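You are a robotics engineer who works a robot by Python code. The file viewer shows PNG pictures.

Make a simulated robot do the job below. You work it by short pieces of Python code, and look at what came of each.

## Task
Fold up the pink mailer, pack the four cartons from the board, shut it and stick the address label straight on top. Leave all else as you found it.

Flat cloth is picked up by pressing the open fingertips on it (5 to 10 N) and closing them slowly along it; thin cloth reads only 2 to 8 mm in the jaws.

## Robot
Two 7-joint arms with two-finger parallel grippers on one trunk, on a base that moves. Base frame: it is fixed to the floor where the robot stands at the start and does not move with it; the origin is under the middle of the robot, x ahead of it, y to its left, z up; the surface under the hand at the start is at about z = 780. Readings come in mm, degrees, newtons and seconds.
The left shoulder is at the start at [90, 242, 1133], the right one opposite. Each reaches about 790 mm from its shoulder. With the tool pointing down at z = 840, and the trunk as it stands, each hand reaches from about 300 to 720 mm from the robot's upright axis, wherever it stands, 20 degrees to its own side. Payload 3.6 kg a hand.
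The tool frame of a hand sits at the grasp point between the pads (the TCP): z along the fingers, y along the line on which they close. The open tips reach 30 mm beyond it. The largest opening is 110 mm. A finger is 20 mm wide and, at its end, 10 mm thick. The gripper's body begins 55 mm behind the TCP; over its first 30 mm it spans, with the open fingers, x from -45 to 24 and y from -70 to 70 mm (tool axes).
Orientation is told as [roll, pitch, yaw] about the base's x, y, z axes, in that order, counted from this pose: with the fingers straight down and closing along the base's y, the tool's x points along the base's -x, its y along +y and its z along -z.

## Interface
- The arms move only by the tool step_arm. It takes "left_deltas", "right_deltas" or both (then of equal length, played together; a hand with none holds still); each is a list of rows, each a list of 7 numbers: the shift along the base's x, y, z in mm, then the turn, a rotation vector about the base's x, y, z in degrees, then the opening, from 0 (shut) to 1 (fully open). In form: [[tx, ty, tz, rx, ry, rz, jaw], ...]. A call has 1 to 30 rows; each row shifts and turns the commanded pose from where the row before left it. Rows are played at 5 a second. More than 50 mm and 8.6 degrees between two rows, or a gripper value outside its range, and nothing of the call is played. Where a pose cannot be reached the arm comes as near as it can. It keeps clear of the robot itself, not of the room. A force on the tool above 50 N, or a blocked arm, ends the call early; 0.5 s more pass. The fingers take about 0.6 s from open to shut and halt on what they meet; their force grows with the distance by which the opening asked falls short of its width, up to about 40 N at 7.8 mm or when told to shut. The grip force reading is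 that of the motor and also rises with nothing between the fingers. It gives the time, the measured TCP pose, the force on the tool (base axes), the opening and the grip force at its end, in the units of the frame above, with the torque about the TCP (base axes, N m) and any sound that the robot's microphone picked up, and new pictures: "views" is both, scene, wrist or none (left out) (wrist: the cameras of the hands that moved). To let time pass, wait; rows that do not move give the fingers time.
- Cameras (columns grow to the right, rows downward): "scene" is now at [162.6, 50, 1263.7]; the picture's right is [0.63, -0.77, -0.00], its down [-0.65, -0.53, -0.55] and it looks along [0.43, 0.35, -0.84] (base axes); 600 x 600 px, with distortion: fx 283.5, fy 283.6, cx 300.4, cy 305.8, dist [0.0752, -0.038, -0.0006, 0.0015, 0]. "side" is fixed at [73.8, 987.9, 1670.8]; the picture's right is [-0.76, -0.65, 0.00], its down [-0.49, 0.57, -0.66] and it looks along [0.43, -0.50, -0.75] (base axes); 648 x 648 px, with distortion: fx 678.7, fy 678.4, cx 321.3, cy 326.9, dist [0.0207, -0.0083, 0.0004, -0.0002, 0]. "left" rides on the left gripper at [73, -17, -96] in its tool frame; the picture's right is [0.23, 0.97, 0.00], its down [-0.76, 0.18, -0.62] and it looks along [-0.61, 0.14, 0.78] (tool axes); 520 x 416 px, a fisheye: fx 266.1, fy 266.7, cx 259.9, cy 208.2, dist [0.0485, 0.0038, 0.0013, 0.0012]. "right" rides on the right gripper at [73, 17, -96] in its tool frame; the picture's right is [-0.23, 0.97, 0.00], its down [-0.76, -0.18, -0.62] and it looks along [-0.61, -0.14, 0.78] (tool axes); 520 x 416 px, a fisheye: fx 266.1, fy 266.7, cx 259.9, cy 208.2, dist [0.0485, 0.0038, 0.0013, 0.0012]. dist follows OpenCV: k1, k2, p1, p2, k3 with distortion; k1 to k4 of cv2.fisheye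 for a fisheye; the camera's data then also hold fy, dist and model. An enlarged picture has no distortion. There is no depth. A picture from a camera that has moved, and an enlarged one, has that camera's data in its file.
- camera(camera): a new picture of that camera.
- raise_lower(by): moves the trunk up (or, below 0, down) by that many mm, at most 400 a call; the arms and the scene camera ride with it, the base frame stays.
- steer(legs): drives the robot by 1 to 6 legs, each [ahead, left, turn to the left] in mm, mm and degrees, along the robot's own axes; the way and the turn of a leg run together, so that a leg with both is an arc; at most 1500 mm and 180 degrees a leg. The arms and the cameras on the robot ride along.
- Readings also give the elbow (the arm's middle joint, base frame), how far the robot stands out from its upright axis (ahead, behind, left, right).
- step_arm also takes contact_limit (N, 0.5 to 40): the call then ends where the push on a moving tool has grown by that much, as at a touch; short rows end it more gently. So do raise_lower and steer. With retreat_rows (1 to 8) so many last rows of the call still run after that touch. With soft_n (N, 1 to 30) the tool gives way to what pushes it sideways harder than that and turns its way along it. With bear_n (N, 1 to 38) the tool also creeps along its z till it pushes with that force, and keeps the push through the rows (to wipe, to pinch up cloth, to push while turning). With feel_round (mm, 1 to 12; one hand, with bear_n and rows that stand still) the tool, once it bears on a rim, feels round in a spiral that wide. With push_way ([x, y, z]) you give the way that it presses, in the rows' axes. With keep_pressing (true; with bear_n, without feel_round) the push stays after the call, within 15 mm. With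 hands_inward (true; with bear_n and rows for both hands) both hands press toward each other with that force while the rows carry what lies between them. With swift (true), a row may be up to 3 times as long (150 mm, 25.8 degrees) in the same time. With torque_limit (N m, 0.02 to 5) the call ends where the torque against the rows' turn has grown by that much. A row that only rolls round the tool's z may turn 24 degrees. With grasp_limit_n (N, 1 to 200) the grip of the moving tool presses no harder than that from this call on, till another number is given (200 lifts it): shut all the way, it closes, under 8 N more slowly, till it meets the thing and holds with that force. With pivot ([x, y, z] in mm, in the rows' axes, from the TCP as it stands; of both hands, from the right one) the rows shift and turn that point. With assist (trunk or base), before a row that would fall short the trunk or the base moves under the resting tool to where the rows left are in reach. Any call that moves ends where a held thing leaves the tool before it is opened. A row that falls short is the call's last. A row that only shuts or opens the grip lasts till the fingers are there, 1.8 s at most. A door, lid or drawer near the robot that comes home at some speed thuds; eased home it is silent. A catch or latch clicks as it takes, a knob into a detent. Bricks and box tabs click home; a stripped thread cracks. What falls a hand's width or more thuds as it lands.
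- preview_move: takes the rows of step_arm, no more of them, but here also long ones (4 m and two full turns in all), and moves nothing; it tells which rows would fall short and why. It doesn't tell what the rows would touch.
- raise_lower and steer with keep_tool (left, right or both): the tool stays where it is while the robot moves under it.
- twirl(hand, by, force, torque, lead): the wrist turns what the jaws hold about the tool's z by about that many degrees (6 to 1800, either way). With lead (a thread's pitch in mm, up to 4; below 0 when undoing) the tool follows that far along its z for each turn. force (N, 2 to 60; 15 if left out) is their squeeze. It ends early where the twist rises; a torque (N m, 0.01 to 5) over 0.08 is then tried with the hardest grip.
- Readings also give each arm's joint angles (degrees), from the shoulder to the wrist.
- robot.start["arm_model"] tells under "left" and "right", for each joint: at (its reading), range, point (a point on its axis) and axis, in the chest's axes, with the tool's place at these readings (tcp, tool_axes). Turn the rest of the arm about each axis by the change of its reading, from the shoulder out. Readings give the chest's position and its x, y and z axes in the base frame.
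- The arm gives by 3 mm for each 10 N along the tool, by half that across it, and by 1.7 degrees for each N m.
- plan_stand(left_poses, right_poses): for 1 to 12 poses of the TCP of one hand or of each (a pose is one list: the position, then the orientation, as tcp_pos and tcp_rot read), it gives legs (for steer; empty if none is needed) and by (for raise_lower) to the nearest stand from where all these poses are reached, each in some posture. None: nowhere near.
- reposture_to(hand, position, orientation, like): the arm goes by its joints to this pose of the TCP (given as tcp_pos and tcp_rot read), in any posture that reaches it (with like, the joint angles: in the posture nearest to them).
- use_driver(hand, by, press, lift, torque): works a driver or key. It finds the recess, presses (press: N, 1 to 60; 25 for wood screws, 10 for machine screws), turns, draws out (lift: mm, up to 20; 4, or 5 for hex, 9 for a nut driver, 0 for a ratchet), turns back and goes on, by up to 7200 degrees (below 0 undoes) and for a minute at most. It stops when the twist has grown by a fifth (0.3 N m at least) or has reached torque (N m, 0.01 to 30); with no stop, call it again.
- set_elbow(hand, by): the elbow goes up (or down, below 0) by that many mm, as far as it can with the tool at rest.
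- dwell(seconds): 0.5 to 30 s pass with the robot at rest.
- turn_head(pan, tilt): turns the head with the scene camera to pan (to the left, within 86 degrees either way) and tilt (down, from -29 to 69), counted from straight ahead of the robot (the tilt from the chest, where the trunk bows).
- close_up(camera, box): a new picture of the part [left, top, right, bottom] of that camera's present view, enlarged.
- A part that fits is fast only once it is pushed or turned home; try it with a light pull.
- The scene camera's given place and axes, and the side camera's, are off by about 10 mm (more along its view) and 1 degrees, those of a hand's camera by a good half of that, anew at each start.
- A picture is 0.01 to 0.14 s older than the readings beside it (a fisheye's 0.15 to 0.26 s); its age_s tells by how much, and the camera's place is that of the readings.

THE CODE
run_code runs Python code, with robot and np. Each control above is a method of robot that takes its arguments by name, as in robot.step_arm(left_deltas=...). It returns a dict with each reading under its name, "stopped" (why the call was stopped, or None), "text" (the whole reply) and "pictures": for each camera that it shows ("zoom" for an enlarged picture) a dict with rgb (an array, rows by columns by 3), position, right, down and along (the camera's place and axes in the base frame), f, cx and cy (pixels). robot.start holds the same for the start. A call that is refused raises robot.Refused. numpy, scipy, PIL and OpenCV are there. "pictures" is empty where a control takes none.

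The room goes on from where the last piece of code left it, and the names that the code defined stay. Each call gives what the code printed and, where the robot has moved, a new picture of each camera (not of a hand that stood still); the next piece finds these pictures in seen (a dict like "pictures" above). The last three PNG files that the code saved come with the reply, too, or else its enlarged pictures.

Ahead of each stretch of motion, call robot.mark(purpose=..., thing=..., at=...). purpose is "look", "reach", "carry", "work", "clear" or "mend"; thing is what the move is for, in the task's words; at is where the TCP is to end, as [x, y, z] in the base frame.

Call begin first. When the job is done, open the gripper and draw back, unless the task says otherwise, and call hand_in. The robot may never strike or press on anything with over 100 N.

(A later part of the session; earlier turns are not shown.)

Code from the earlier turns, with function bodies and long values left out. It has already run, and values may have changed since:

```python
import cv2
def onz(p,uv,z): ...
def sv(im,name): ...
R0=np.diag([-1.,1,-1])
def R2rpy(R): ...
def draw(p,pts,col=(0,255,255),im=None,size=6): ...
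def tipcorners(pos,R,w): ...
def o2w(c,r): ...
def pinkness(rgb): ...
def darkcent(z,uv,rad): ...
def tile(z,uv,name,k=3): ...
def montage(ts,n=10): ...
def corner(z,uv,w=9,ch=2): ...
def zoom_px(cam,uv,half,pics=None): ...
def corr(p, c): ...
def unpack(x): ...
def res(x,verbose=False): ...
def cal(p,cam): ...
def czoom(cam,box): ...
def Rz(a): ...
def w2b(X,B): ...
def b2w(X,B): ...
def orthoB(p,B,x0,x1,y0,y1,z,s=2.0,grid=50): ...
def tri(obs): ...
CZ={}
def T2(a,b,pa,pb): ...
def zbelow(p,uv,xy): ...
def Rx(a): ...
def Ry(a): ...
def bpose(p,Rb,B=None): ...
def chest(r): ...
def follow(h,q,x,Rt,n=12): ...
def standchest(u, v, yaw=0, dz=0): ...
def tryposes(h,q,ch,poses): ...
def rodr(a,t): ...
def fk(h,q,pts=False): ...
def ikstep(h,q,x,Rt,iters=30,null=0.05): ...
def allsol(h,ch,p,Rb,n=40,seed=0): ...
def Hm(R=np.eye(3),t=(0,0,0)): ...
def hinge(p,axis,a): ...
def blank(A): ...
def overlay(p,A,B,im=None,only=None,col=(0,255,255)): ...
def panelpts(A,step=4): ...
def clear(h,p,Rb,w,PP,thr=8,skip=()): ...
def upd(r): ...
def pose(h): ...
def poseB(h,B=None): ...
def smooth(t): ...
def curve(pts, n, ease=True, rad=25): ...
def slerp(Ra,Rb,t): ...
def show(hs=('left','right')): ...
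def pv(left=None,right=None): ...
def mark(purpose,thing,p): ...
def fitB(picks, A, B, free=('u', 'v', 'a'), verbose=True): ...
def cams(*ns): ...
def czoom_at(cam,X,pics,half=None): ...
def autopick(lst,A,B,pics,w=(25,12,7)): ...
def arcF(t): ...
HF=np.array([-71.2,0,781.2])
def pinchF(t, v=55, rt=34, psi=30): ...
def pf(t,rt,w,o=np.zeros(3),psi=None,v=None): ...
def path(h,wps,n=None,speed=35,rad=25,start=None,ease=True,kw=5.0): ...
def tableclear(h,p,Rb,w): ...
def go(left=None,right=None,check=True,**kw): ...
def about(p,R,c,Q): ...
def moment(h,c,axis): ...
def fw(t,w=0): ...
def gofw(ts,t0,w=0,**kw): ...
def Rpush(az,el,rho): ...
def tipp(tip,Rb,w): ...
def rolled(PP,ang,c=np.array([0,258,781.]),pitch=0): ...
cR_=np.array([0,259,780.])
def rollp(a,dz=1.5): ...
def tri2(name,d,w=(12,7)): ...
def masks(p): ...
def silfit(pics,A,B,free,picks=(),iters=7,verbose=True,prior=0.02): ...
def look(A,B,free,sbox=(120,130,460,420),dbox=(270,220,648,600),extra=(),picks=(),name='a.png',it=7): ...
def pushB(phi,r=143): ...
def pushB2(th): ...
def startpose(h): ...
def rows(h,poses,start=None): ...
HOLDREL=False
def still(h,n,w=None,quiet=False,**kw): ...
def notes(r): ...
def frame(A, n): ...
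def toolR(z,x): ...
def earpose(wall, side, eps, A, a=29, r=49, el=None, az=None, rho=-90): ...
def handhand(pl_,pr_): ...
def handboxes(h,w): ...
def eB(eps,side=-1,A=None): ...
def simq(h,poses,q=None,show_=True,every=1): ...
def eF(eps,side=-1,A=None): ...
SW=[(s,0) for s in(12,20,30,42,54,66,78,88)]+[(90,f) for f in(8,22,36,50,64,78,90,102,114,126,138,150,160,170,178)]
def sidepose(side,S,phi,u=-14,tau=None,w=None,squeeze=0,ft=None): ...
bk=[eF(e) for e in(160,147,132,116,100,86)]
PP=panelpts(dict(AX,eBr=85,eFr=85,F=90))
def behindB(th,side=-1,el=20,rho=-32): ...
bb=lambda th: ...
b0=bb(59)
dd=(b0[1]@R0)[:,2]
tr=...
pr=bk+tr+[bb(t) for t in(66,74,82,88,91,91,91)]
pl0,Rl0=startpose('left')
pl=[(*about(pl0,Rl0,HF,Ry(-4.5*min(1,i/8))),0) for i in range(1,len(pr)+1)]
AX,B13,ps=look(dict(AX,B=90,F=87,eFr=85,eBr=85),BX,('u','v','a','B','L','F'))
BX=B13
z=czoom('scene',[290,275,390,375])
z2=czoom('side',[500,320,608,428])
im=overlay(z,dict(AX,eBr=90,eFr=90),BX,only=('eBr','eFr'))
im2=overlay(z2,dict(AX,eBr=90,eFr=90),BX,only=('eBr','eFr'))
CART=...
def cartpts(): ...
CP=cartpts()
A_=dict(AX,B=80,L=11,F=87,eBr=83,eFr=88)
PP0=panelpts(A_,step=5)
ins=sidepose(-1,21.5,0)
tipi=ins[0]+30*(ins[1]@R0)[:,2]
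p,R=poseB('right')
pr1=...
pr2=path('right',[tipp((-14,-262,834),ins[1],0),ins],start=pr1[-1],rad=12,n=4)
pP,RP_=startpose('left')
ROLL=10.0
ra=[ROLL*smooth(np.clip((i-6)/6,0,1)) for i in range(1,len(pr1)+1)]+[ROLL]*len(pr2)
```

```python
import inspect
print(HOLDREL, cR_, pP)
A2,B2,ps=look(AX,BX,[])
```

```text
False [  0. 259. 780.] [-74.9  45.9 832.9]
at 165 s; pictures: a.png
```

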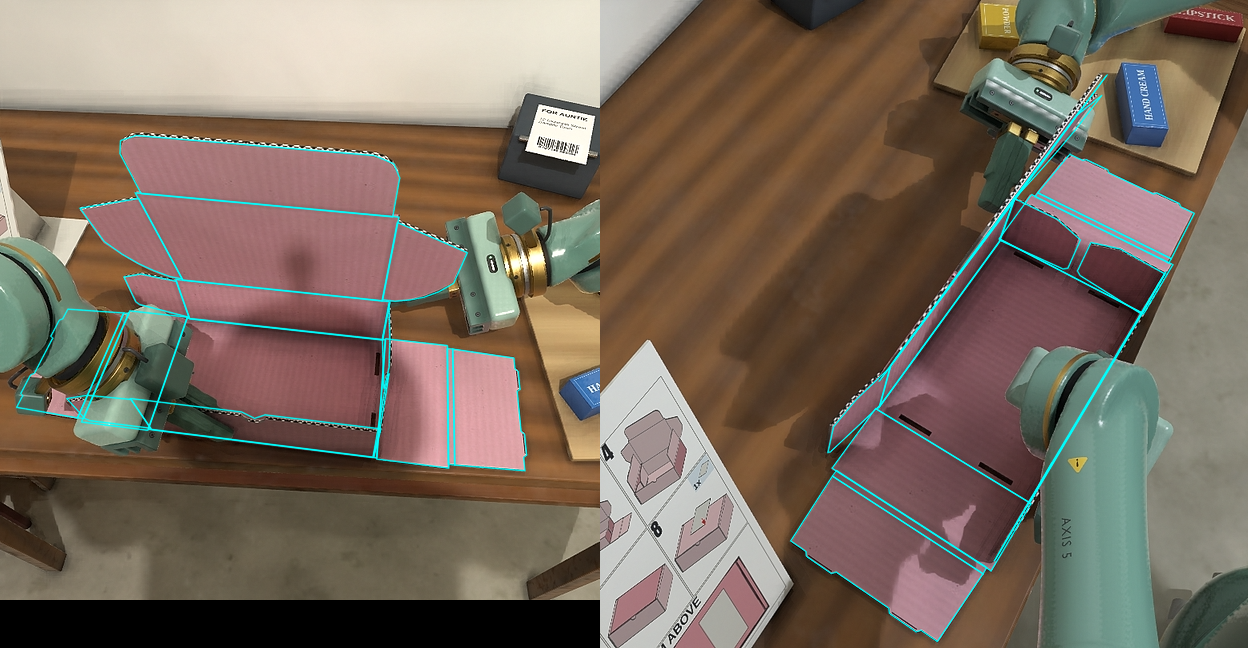

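```python
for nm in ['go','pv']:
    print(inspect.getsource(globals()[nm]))
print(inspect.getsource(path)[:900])
for s in SW: 
    p=sidepose(-1,*s); print(s,np.round(p[0],1),round(p[2],1))
print(ins)
show()
```

```text
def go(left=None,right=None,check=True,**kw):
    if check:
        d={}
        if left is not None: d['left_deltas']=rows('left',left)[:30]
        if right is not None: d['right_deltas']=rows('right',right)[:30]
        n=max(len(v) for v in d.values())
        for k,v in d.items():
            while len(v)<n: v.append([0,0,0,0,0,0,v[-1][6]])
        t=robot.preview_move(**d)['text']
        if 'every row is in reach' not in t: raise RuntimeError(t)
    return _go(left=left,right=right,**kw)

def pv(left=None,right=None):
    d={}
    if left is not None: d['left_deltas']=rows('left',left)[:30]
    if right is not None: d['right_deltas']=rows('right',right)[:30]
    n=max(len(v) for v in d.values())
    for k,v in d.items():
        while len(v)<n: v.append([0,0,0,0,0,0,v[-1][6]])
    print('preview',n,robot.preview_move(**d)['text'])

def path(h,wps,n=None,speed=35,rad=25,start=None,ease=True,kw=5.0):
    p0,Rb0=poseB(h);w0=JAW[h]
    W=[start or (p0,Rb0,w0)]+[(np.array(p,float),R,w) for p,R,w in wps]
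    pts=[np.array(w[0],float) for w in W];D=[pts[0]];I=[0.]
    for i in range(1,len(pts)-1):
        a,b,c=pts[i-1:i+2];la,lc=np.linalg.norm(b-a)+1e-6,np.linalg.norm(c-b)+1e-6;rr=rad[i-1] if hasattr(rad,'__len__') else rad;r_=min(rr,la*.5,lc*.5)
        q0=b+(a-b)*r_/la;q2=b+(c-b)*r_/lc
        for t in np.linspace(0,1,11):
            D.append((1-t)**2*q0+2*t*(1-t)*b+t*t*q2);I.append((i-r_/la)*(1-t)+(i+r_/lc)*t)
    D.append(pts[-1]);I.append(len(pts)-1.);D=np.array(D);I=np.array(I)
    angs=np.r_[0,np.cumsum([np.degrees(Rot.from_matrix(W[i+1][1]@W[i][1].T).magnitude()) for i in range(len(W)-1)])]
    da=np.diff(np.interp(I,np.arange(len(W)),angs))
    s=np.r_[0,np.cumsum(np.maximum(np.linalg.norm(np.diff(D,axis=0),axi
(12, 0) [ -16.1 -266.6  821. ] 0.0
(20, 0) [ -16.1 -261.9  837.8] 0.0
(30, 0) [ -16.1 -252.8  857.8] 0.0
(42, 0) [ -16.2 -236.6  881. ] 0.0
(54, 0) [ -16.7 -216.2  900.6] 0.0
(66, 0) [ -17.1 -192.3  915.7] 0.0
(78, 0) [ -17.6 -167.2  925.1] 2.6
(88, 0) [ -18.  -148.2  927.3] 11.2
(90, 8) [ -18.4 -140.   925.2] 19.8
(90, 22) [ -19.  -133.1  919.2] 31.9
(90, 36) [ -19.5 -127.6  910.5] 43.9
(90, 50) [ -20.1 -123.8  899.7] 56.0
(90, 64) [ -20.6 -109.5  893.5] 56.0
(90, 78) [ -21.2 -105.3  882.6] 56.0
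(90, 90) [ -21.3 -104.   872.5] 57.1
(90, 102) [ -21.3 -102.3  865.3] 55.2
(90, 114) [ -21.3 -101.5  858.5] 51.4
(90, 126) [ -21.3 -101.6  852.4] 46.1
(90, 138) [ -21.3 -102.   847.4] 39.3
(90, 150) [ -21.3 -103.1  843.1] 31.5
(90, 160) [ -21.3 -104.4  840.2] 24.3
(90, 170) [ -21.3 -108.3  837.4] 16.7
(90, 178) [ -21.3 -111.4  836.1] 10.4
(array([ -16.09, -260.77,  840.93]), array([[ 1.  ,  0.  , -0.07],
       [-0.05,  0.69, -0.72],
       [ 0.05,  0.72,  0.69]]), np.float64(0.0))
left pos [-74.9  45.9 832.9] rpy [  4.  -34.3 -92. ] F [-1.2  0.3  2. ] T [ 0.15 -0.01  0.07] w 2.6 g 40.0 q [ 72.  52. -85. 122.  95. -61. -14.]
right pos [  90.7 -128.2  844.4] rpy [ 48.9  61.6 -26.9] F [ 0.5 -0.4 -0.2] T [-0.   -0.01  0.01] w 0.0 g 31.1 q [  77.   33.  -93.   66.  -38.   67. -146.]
at 165 s; pictures: none, as the robot has not moved
```

```python
mark('reach','right side panel of the pink mailer',pr2[-1][0])
r=go(right=pr1+pr2, left=[rollp(r_,dz=1.0*r_/ROLL) for r_ in ra])
ps=[czoom('scene',(220,170,480,430)),czoom('side',(330,200,648,518))]
sv(np.hstack([ps[0]['rgb'][:600,:600],ps[1]['rgb'][:600,:600]]),'a.png')
```

```text
t 168.7 stopped None ["left joints allow a turn about the tool's z of: [150.0, -250.0]", "right joints allow a turn about the tool's z of: [330.0, -10.0]"]
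left pos [-74.4  60.1 871.7] rpy [  4.6 -44.4 -92.4] F [-0.  -0.3 -0.5] T [ 0.17 -0.04 -0.03] w 2.6 g 39.9 q [ 70.  59. -80. 123. 108. -54. -28.]
right pos [ -16.3 -259.1  842.3] rpy [46.1 -2.9 -2.9] F [ 0.2  0.5 -0.3] T [-0.02 -0.01  0.  ] w 0.0 g 31.3 q [  67.   69.  -81.  114.  -85.   46. -161.]
at 169 s; pictures: scene, right, left, side, a.png
```

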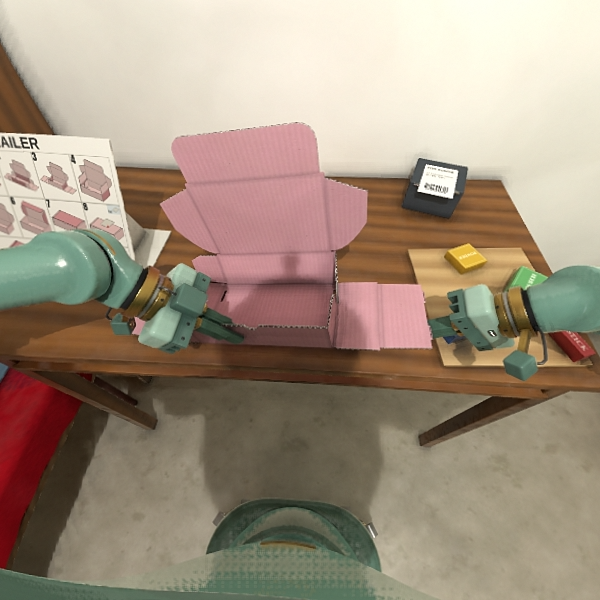

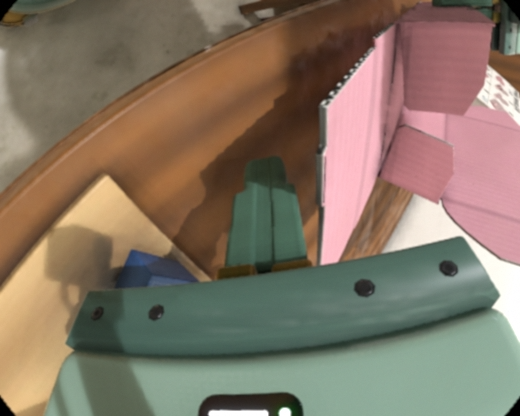

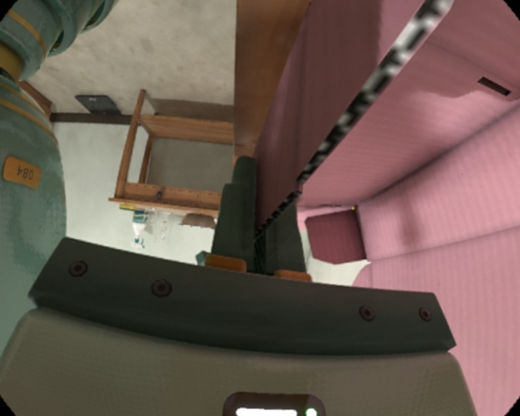

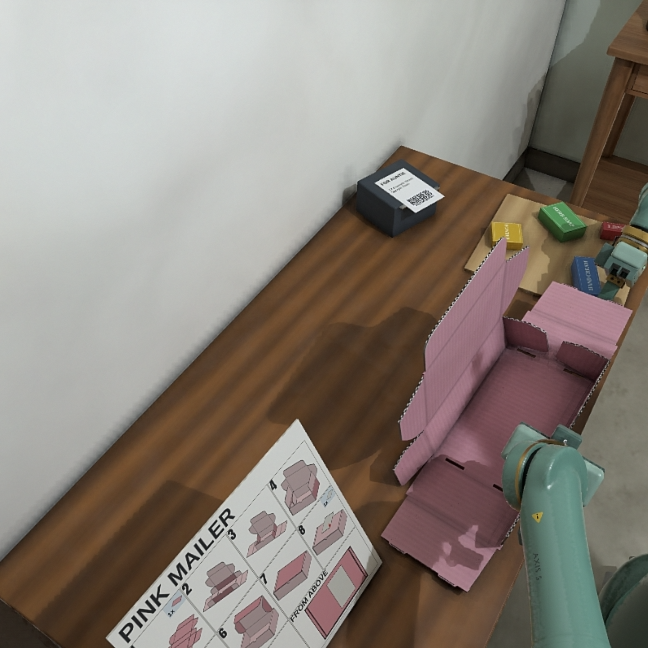

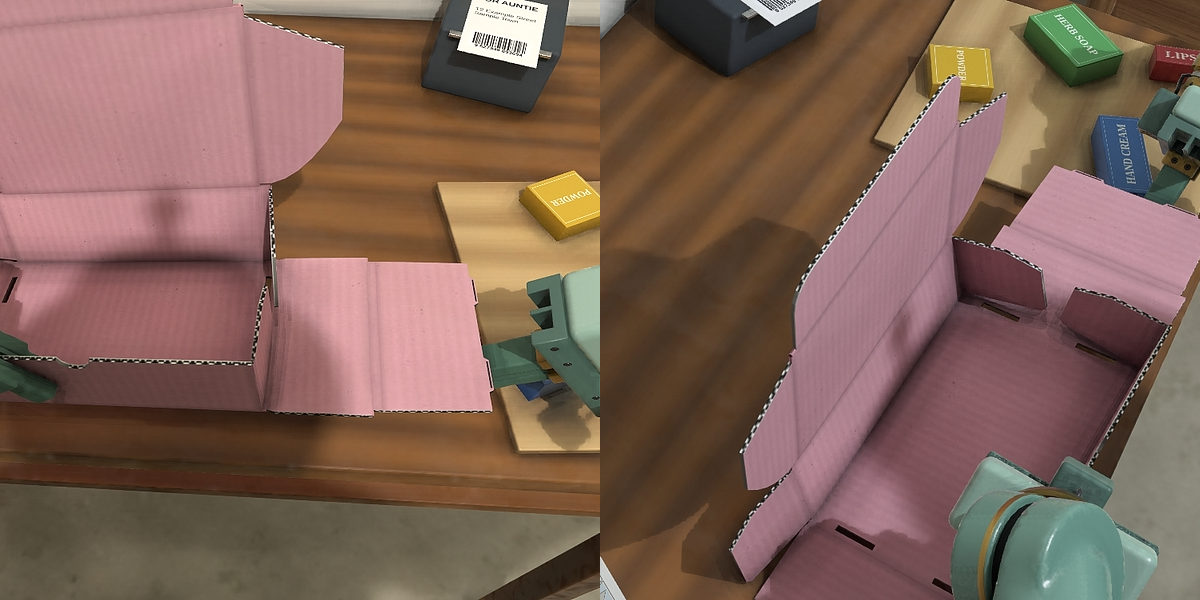

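```python
seq=[(24,0),(28,0),(34,0),(42,0),(52,0),(62,0),(72,0),(80,0),(86,0)]
pr=[sidepose(-1,*s) for s in seq]
pr=[(p,R,0.0) for p,R,w in pr[:-1]]+[(pr[-1][0],pr[-1][1],pr[-1][2])]
# keep the jaws shut till the last row: shift so that the pushing finger stays on the panel
pr=[sidepose(-1,*s,w=0) for s in seq[:-2]]+[sidepose(-1,80,0,w=4.3),sidepose(-1,86,0,w=9.5)]
rl=[9,7,4.5,2,0.5,0,0,0,0]
pl=[rollp(a,dz=1.0*a/ROLL) for a in rl]
pv(left=pl,right=pr)
mark('work','right side wall of the pink mailer',pr[-1][0])
r=go(left=pl,right=pr,grasp_limit_n=200)
A_=dict(AX);A_.update(Sr=86,B=82)
A_,B_,ps=look(A_,BX,['u','v','a','B','L','Sr','Mr'],sbox=(150,120,450,420),dbox=(330,200,648,560))
```

```text
preview 9 every row is in reach
t 170.8 stopped None ["left joints allow a turn about the tool's z of: [160.0, -180.0]", "right joints allow a turn about the tool's z of: [330.0, -60.0]"]
left pos [-74.8  45.  834.1] rpy [  4.  -34.2 -92.4] F [-0.4  0.2  5.1] T [ 0.14 -0.03  0.09] w 2.6 g 40.2 q [ 72.  52. -85. 122.  95. -61. -14.]
right pos [ -18.4 -153.3  927. ] rpy [28.3 -6.7 -3.7] F [ 0.3 -0.2 -0.5] T [ 0.01 -0.07 -0.02] w 10.0 g 0.1 q [  90.   49.  -86.  125. -122.   72. -118.]
fit {'u': -0.1, 'v': -3.5, 'a': 0.1, 'B': 79.8, 'L': 12.6, 'Sr': 93.0, 'Mr': -6.3} sd [0.1 0.2 0.  0.3 0.3 0.5 1. ] med 0.75 B in B0 [-86.1   5.    0. ] -4.29
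at 171 s; pictures: scene, right, left, side, a.png
```

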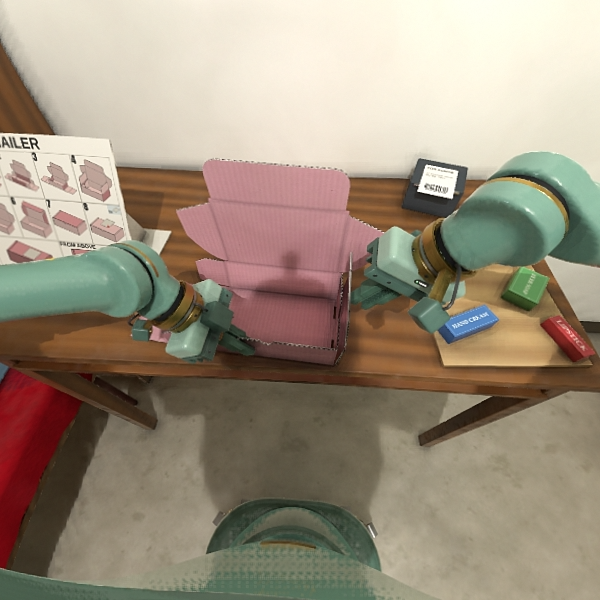

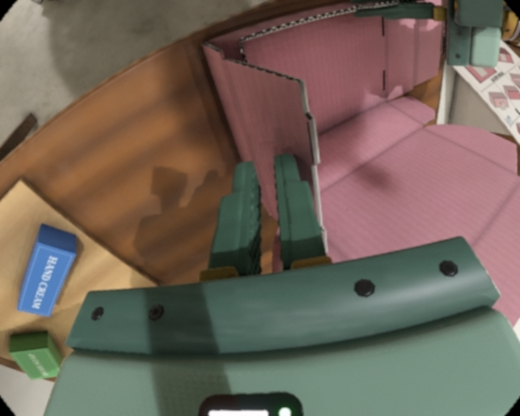

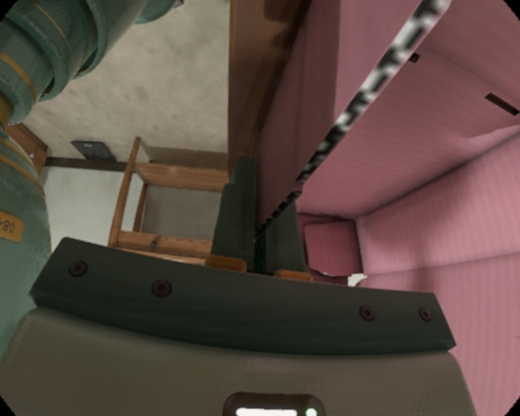

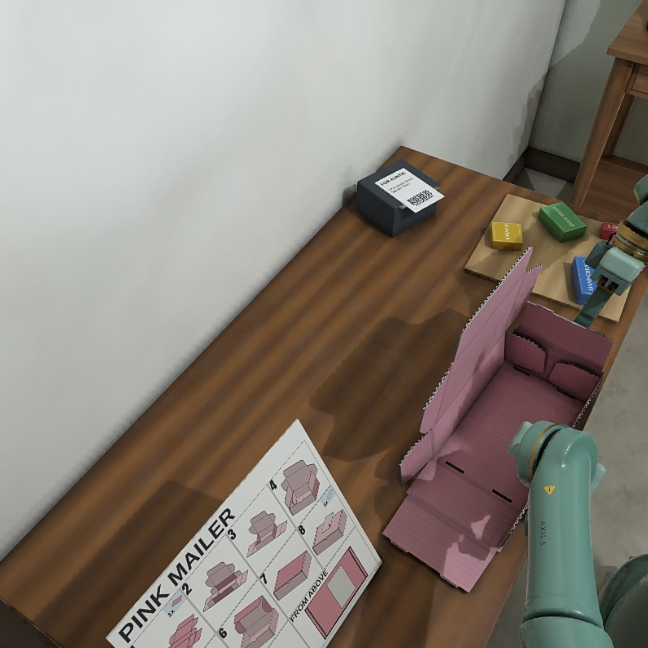

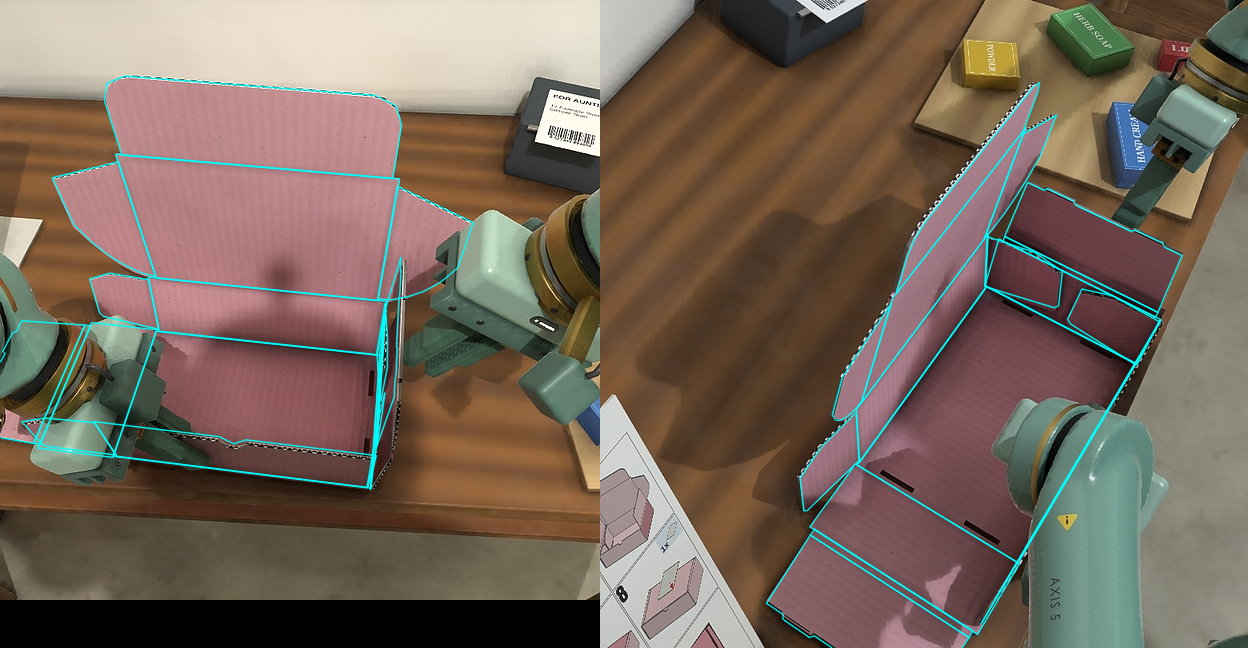

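```python
A_.update(Sr=89,Mr=0)
p1=czoom('scene',(280,240,400,380));p2=czoom('side',(480,290,630,440));p3=czoom('right',(170,20,370,220))
A2,B2=silfit([czoom('scene',(150,120,450,420)),czoom('side',(330,200,648,560)),p1,p2],A_,B_,['u','v','a','B','L','Sr','dl','dr'])
def tile(ims,name='a.png',h=600):
    out=[]
    for im in ims:
        im=np.asarray(im).astype(np.uint8);s=h/im.shape[0];out.append(cv2.resize(im,None,fx=s,fy=s,interpolation=cv2.INTER_CUBIC)[:h])
    H=max(i.shape[0] for i in out)
    sv(np.hstack([np.pad(i,((0,H-i.shape[0]),(0,0),(0,0))) for i in out]),name)
tile([p1['rgb'],p2['rgb'],p3['rgb']],'a.png')
tile([overlay(p,A2,B2) for p in (p1,p2,p3)],'b.png')
print(w2b(B2[0],BX),B2[1]-BX[1])
```

```text
fit {'u': -0.1, 'v': 0.4, 'a': -0.1, 'B': 78.9, 'L': 13.6, 'Sr': 88.8, 'dl': 2.0, 'dr': 7.2} sd [0.1 0.2 0.  0.4 0.6 0.1 0.5 0.5] med 0.7 B in B0 [-86.2   5.5   0. ] -4.42
[-0.24 -3.06  0.  ] -0.058579488193786666
at 171 s; pictures: a.png, b.png
```

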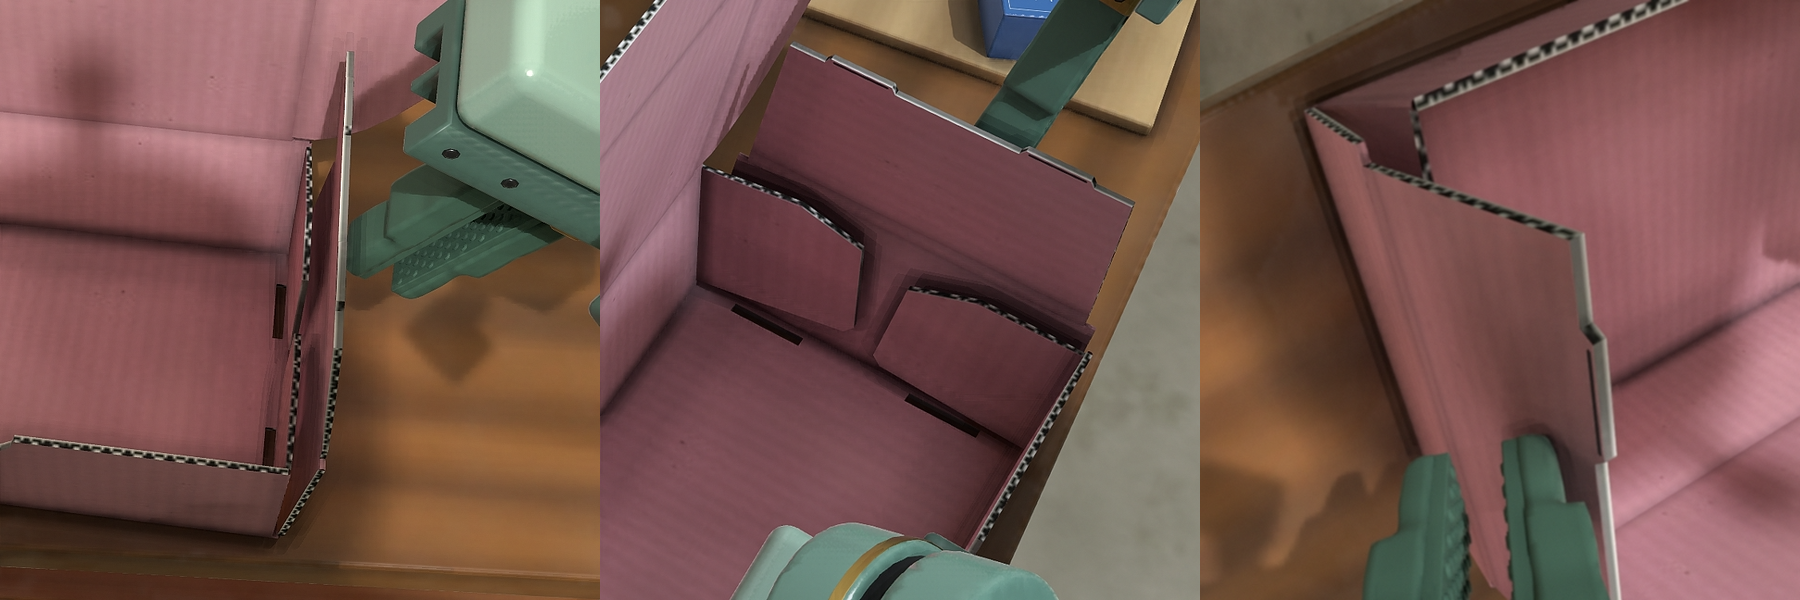

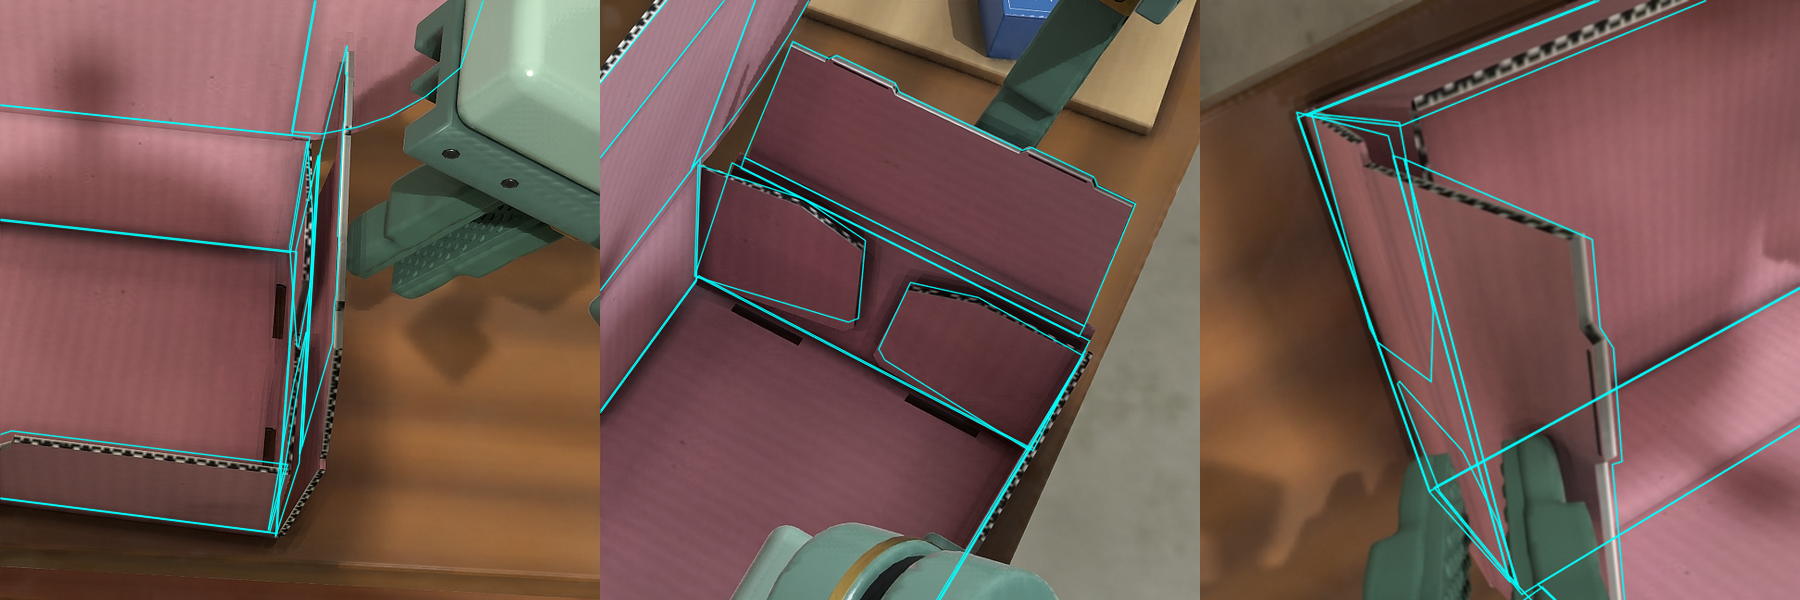

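```python
B14=(BX[0]+Rz(BX[1])@np.array([-0.2,-2.5,0]),BX[1]);BX=B14;AX.update(B=79,L=13)
seq=list(zip([8,22,36,50,64,78,90,102,114,126],[19.8,31.9,43.9,56,56,56,56,56,51.4,46.1]))
pr=[sidepose(-1,90,f,w=w) for f,w in seq]
A3=dict(A2)
for (f,w),p in zip(seq,pr):
    A3.update(Sr=90,Mr=f/2,Ir=f/2,B=80,L=13,eBr=90,eFr=90)
    print(f,clear('right',*p,panelpts(A3),thr=3))
pv(right=pr)
```

```text
8 [('Ir', 'tip+', 1.3)]
22 [('Ir', 'tip+', 0.9)]
36 [('Ir', 'tip+', 0.8)]
50 [('Ir', 'tip+', 0.8)]
64 [('Ir', 'tip+', 0.8)]
78 [('Sr', 'tip-', 2.3), ('Ir', 'tip+', 1.2)]
90 [('Sr', 'tip-', 1.5), ('Ir', 'tip+', 1.4)]
102 [('Sr', 'tip-', 2.7), ('Ir', 'tip+', 1.5)]
114 [('Sr', 'tip-', 2.1), ('Ir', 'tip+', 1.6)]
126 [('Sr', 'tip-', 2.1), ('Ir', 'tip+', 1.6)]
preview 10 every row is in reach
at 171 s; pictures: scene, side
```

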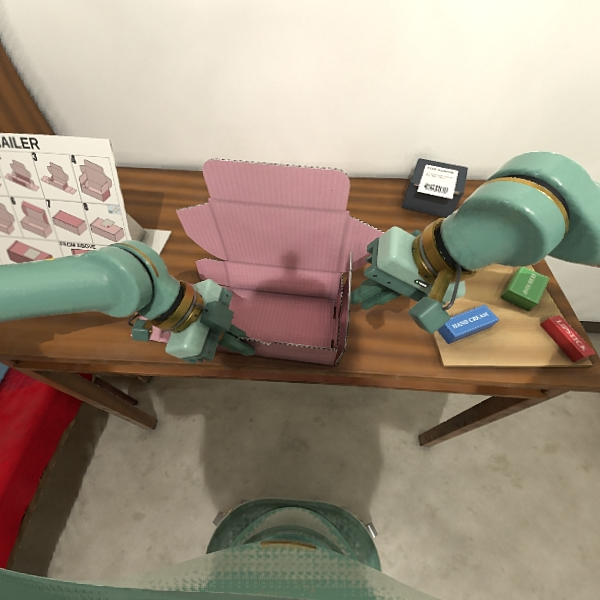

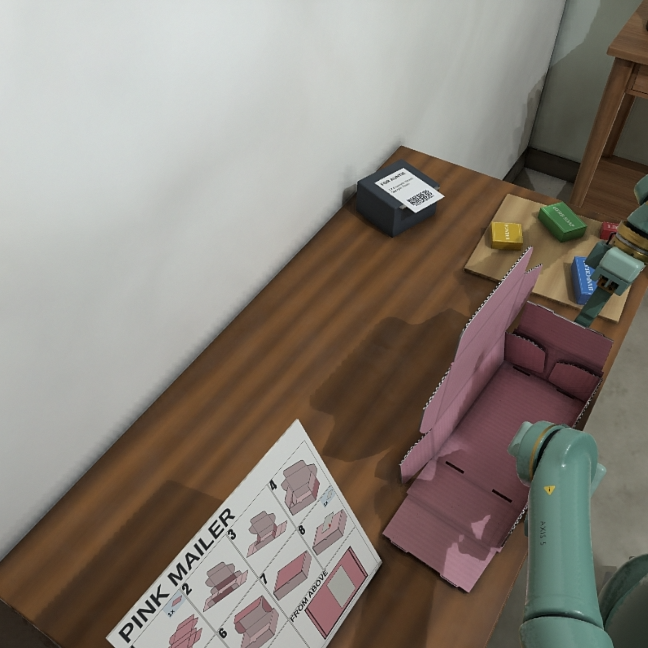

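```python
mark('work','right side wall of the pink mailer',pr[-1][0])
r=go(right=pr)
A_=dict(A3)
p1=czoom('scene',(270,230,410,390));p2=czoom('side',(480,290,630,440));p3=czoom('right',(130,20,390,280))
tile([p1['rgb'],p2['rgb'],p3['rgb']],'a.png');show(['left'])
```

```text
t 173.3 stopped None ["right joints allow a turn about the tool's z of: [300.0, -120.0]"]
right pos [ -20.7 -100.7  852.8] rpy [ 13.9 -13.5  -3.4] F [ 0.9 -1.3  4.2] T [-0.06  0.01  0.  ] w 46.4 g 1.8 q [  91.   30.  -99.  119. -145.   84. -104.]
left pos [-75.2  47.5 834.2] rpy [  4.1 -34.4 -92.2] F [-0.2  2.4  3.3] T [-0.1  -0.07 -0.03] w 2.6 g 40.1 q [ 72.  52. -85. 122.  95. -61. -14.]
at 173 s; pictures: scene, right, side, a.png
```

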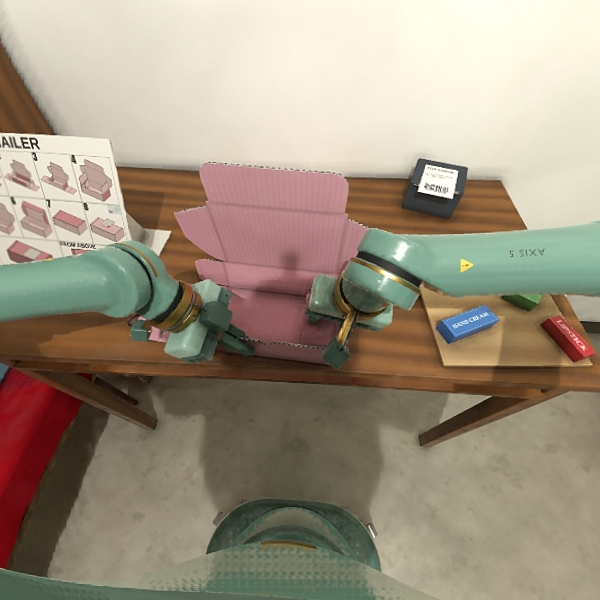

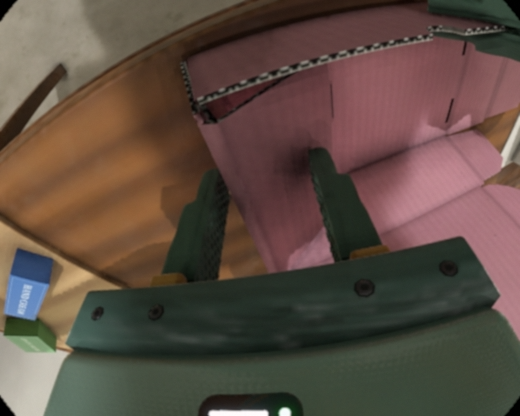

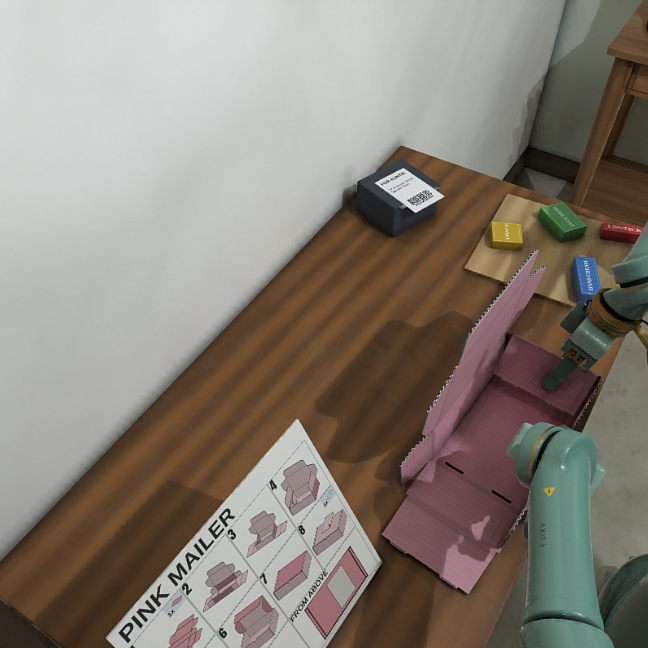

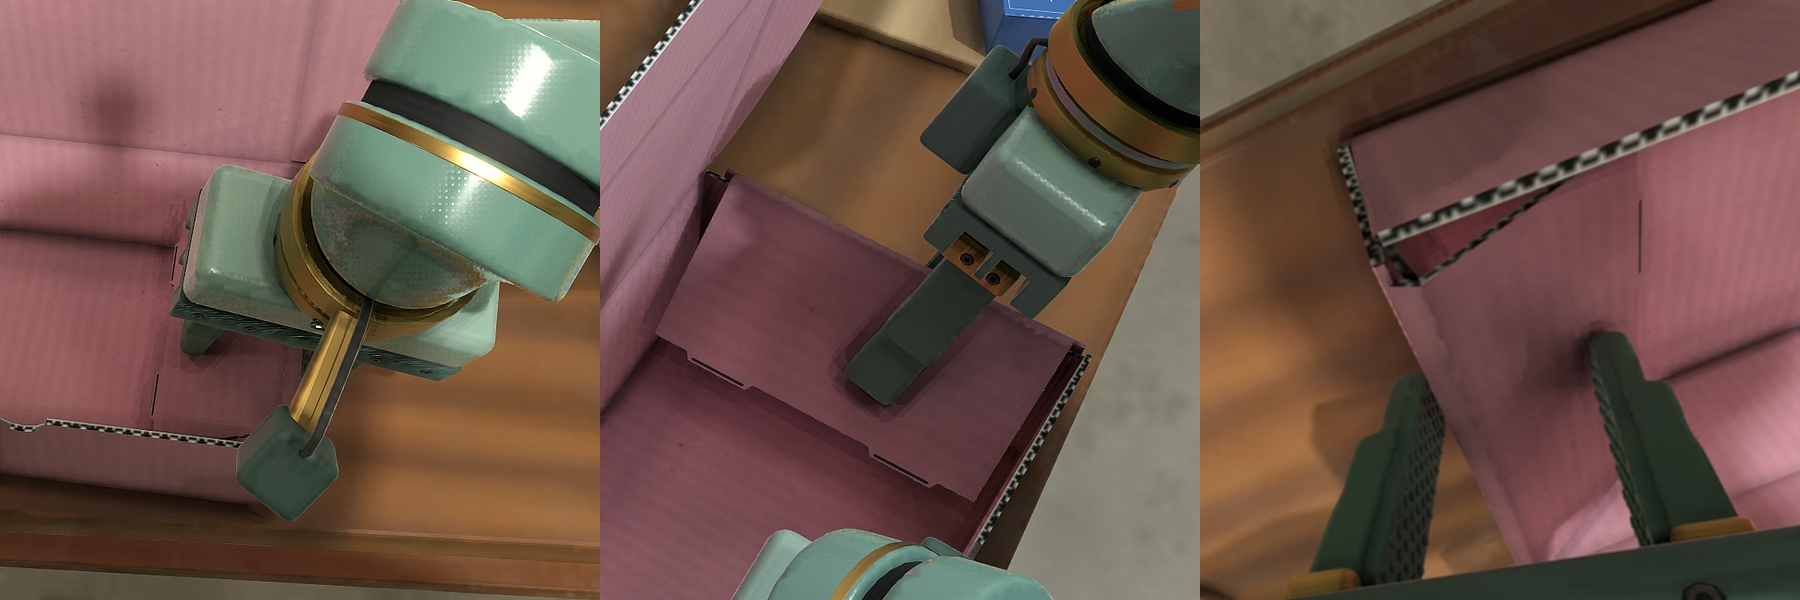

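```python
BX=(BX[0]+Rz(BX[1])@np.array([0,1.5,0]),BX[1])
pr=[sidepose(-1,90,f) for f in [136,145,153,160,166,171]]
print([round(p[2],1) for p in pr])
mark('work','right side wall of the pink mailer',pr[-1][0])
r=go(right=pr,grasp_limit_n=20)
p1=czoom('scene',(270,230,410,390));p2=czoom('side',(480,290,630,440));p3=czoom('right',(130,20,390,280))
tile([p1['rgb'],p2['rgb'],p3['rgb']],'a.png');show(['left'])
```

```text
[np.float64(40.5), np.float64(34.8), np.float64(29.4), np.float64(24.3), np.float64(19.8), np.float64(15.9)]
t 175.1 stopped None ["right joints allow a turn about the tool's z of: [290.0, -100.0]"]
right pos [ -19.8 -108.9  839.9] rpy [  0.3 -14.   -0.1] F [-1.3 -2.   8.8] T [ 0.18 -0.02 -0.07] w 18.5 g 11.2 q [  96.   22. -106.  113. -144.   93. -107.]
left pos [-75.4  45.6 834.2] rpy [  4.1 -34.4 -92.2] F [-1.3  3.4  3.6] T [-0.07 -0.08  0.04] w 2.6 g 40.0 q [ 72.  52. -85. 122.  95. -61. -14.]
at 175 s; pictures: scene, right, side, a.png
```

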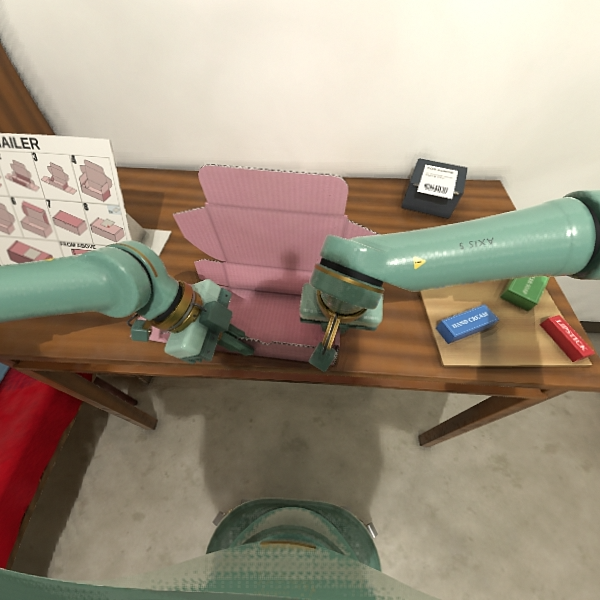

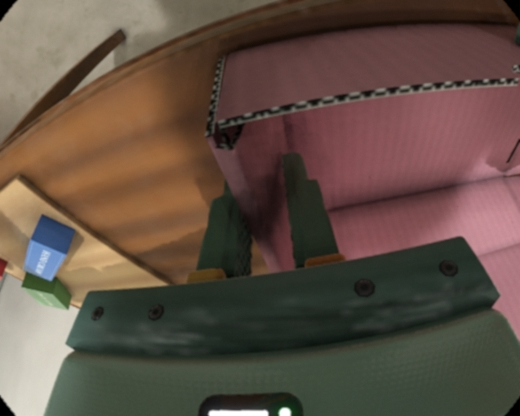

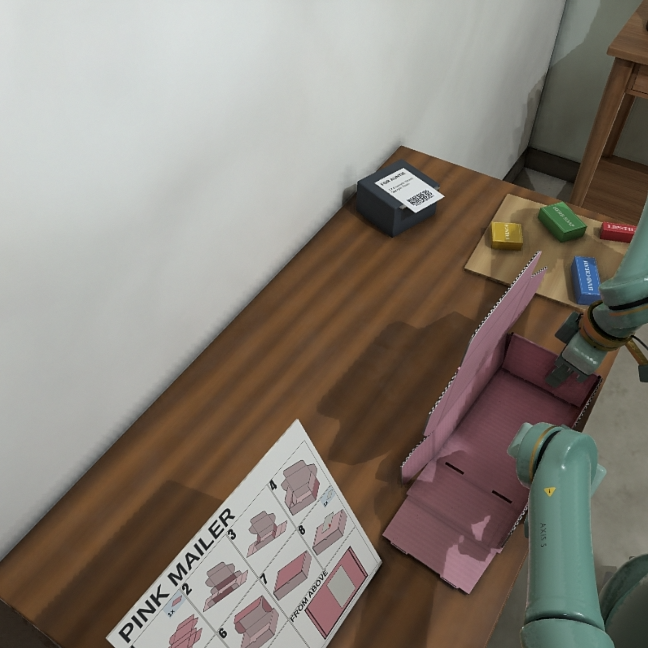

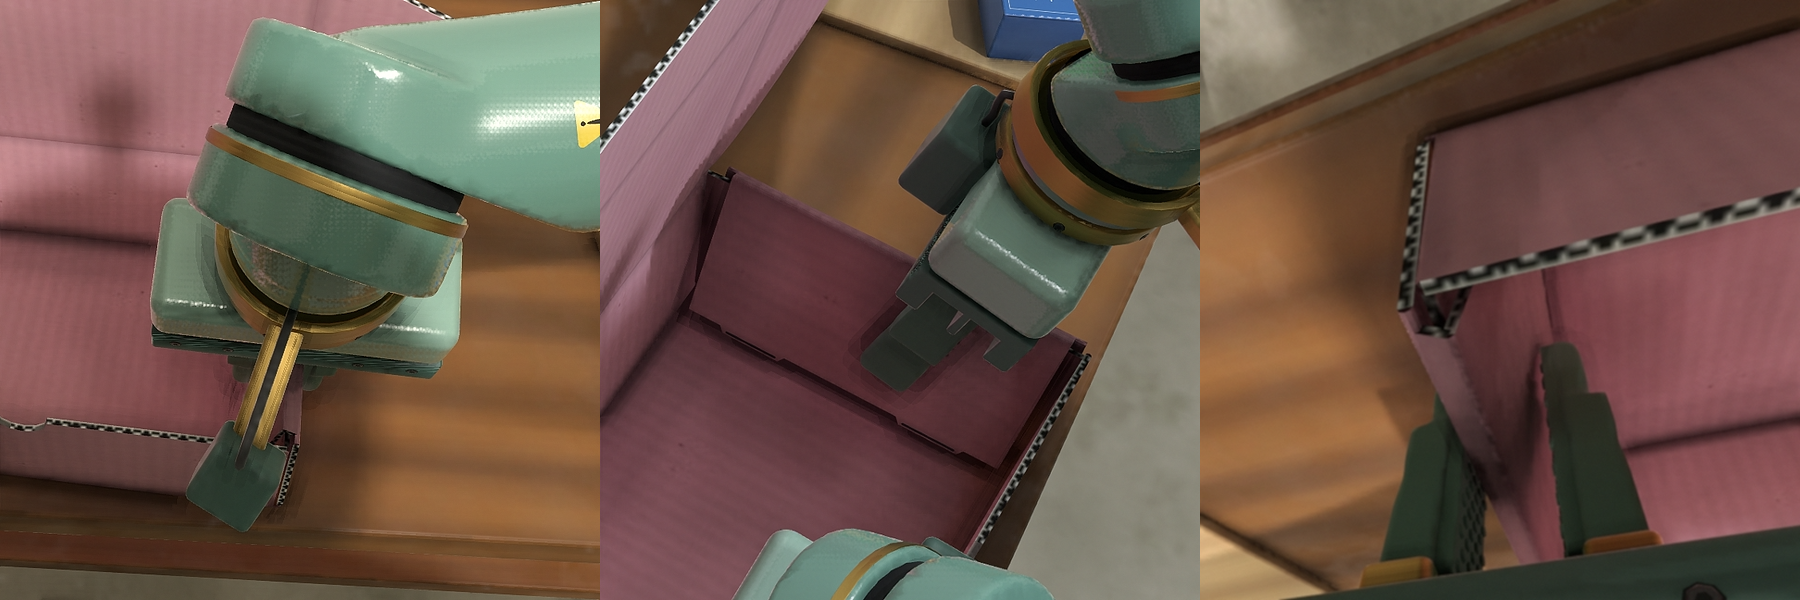

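```python
p0,R0b=poseB('right');Rs=Ry(-14)
pr=[((-20.5,-110.0,839.5),Rs,12.5),((-20.5,-111.3,840.0),Rs,9.2),((-20.5,-112.2,840.0),Rs,5.9),((-20.5,-112.3,840.0),Rs,2.6),((-20.5,-112.3,840.0),Rs,2.6)]
mark('work','right side wall of the pink mailer',pr[-1][0])
r=go(right=pr,grasp_limit_n=25)
p1=czoom('scene',(270,230,410,390));p2=czoom('side',(480,290,630,440));p3=czoom('right',(130,20,390,280))
tile([p1['rgb'],p2['rgb'],p3['rgb']],'a.png');show(['left'])
```

```text
t 176.6 stopped None ["right joints allow a turn about the tool's z of: [300.0, -100.0]"]
right pos [ -22.3 -113.   839. ] rpy [ -0.2 -13.8  -0.1] F [ 1.2 -1.5  0. ] T [0.03 0.09 0.06] w 8.4 g 27.1 q [  96.   22. -106.  114. -144.   93. -107.]
left pos [-75.2  45.7 834.2] rpy [  3.9 -34.4 -92.1] F [-1.   2.4  5.3] T [-0.13 -0.07  0.08] w 2.6 g 39.9 q [ 72.  52. -85. 122.  95. -61. -14.]
at 177 s; pictures: scene, right, side, a.png
```

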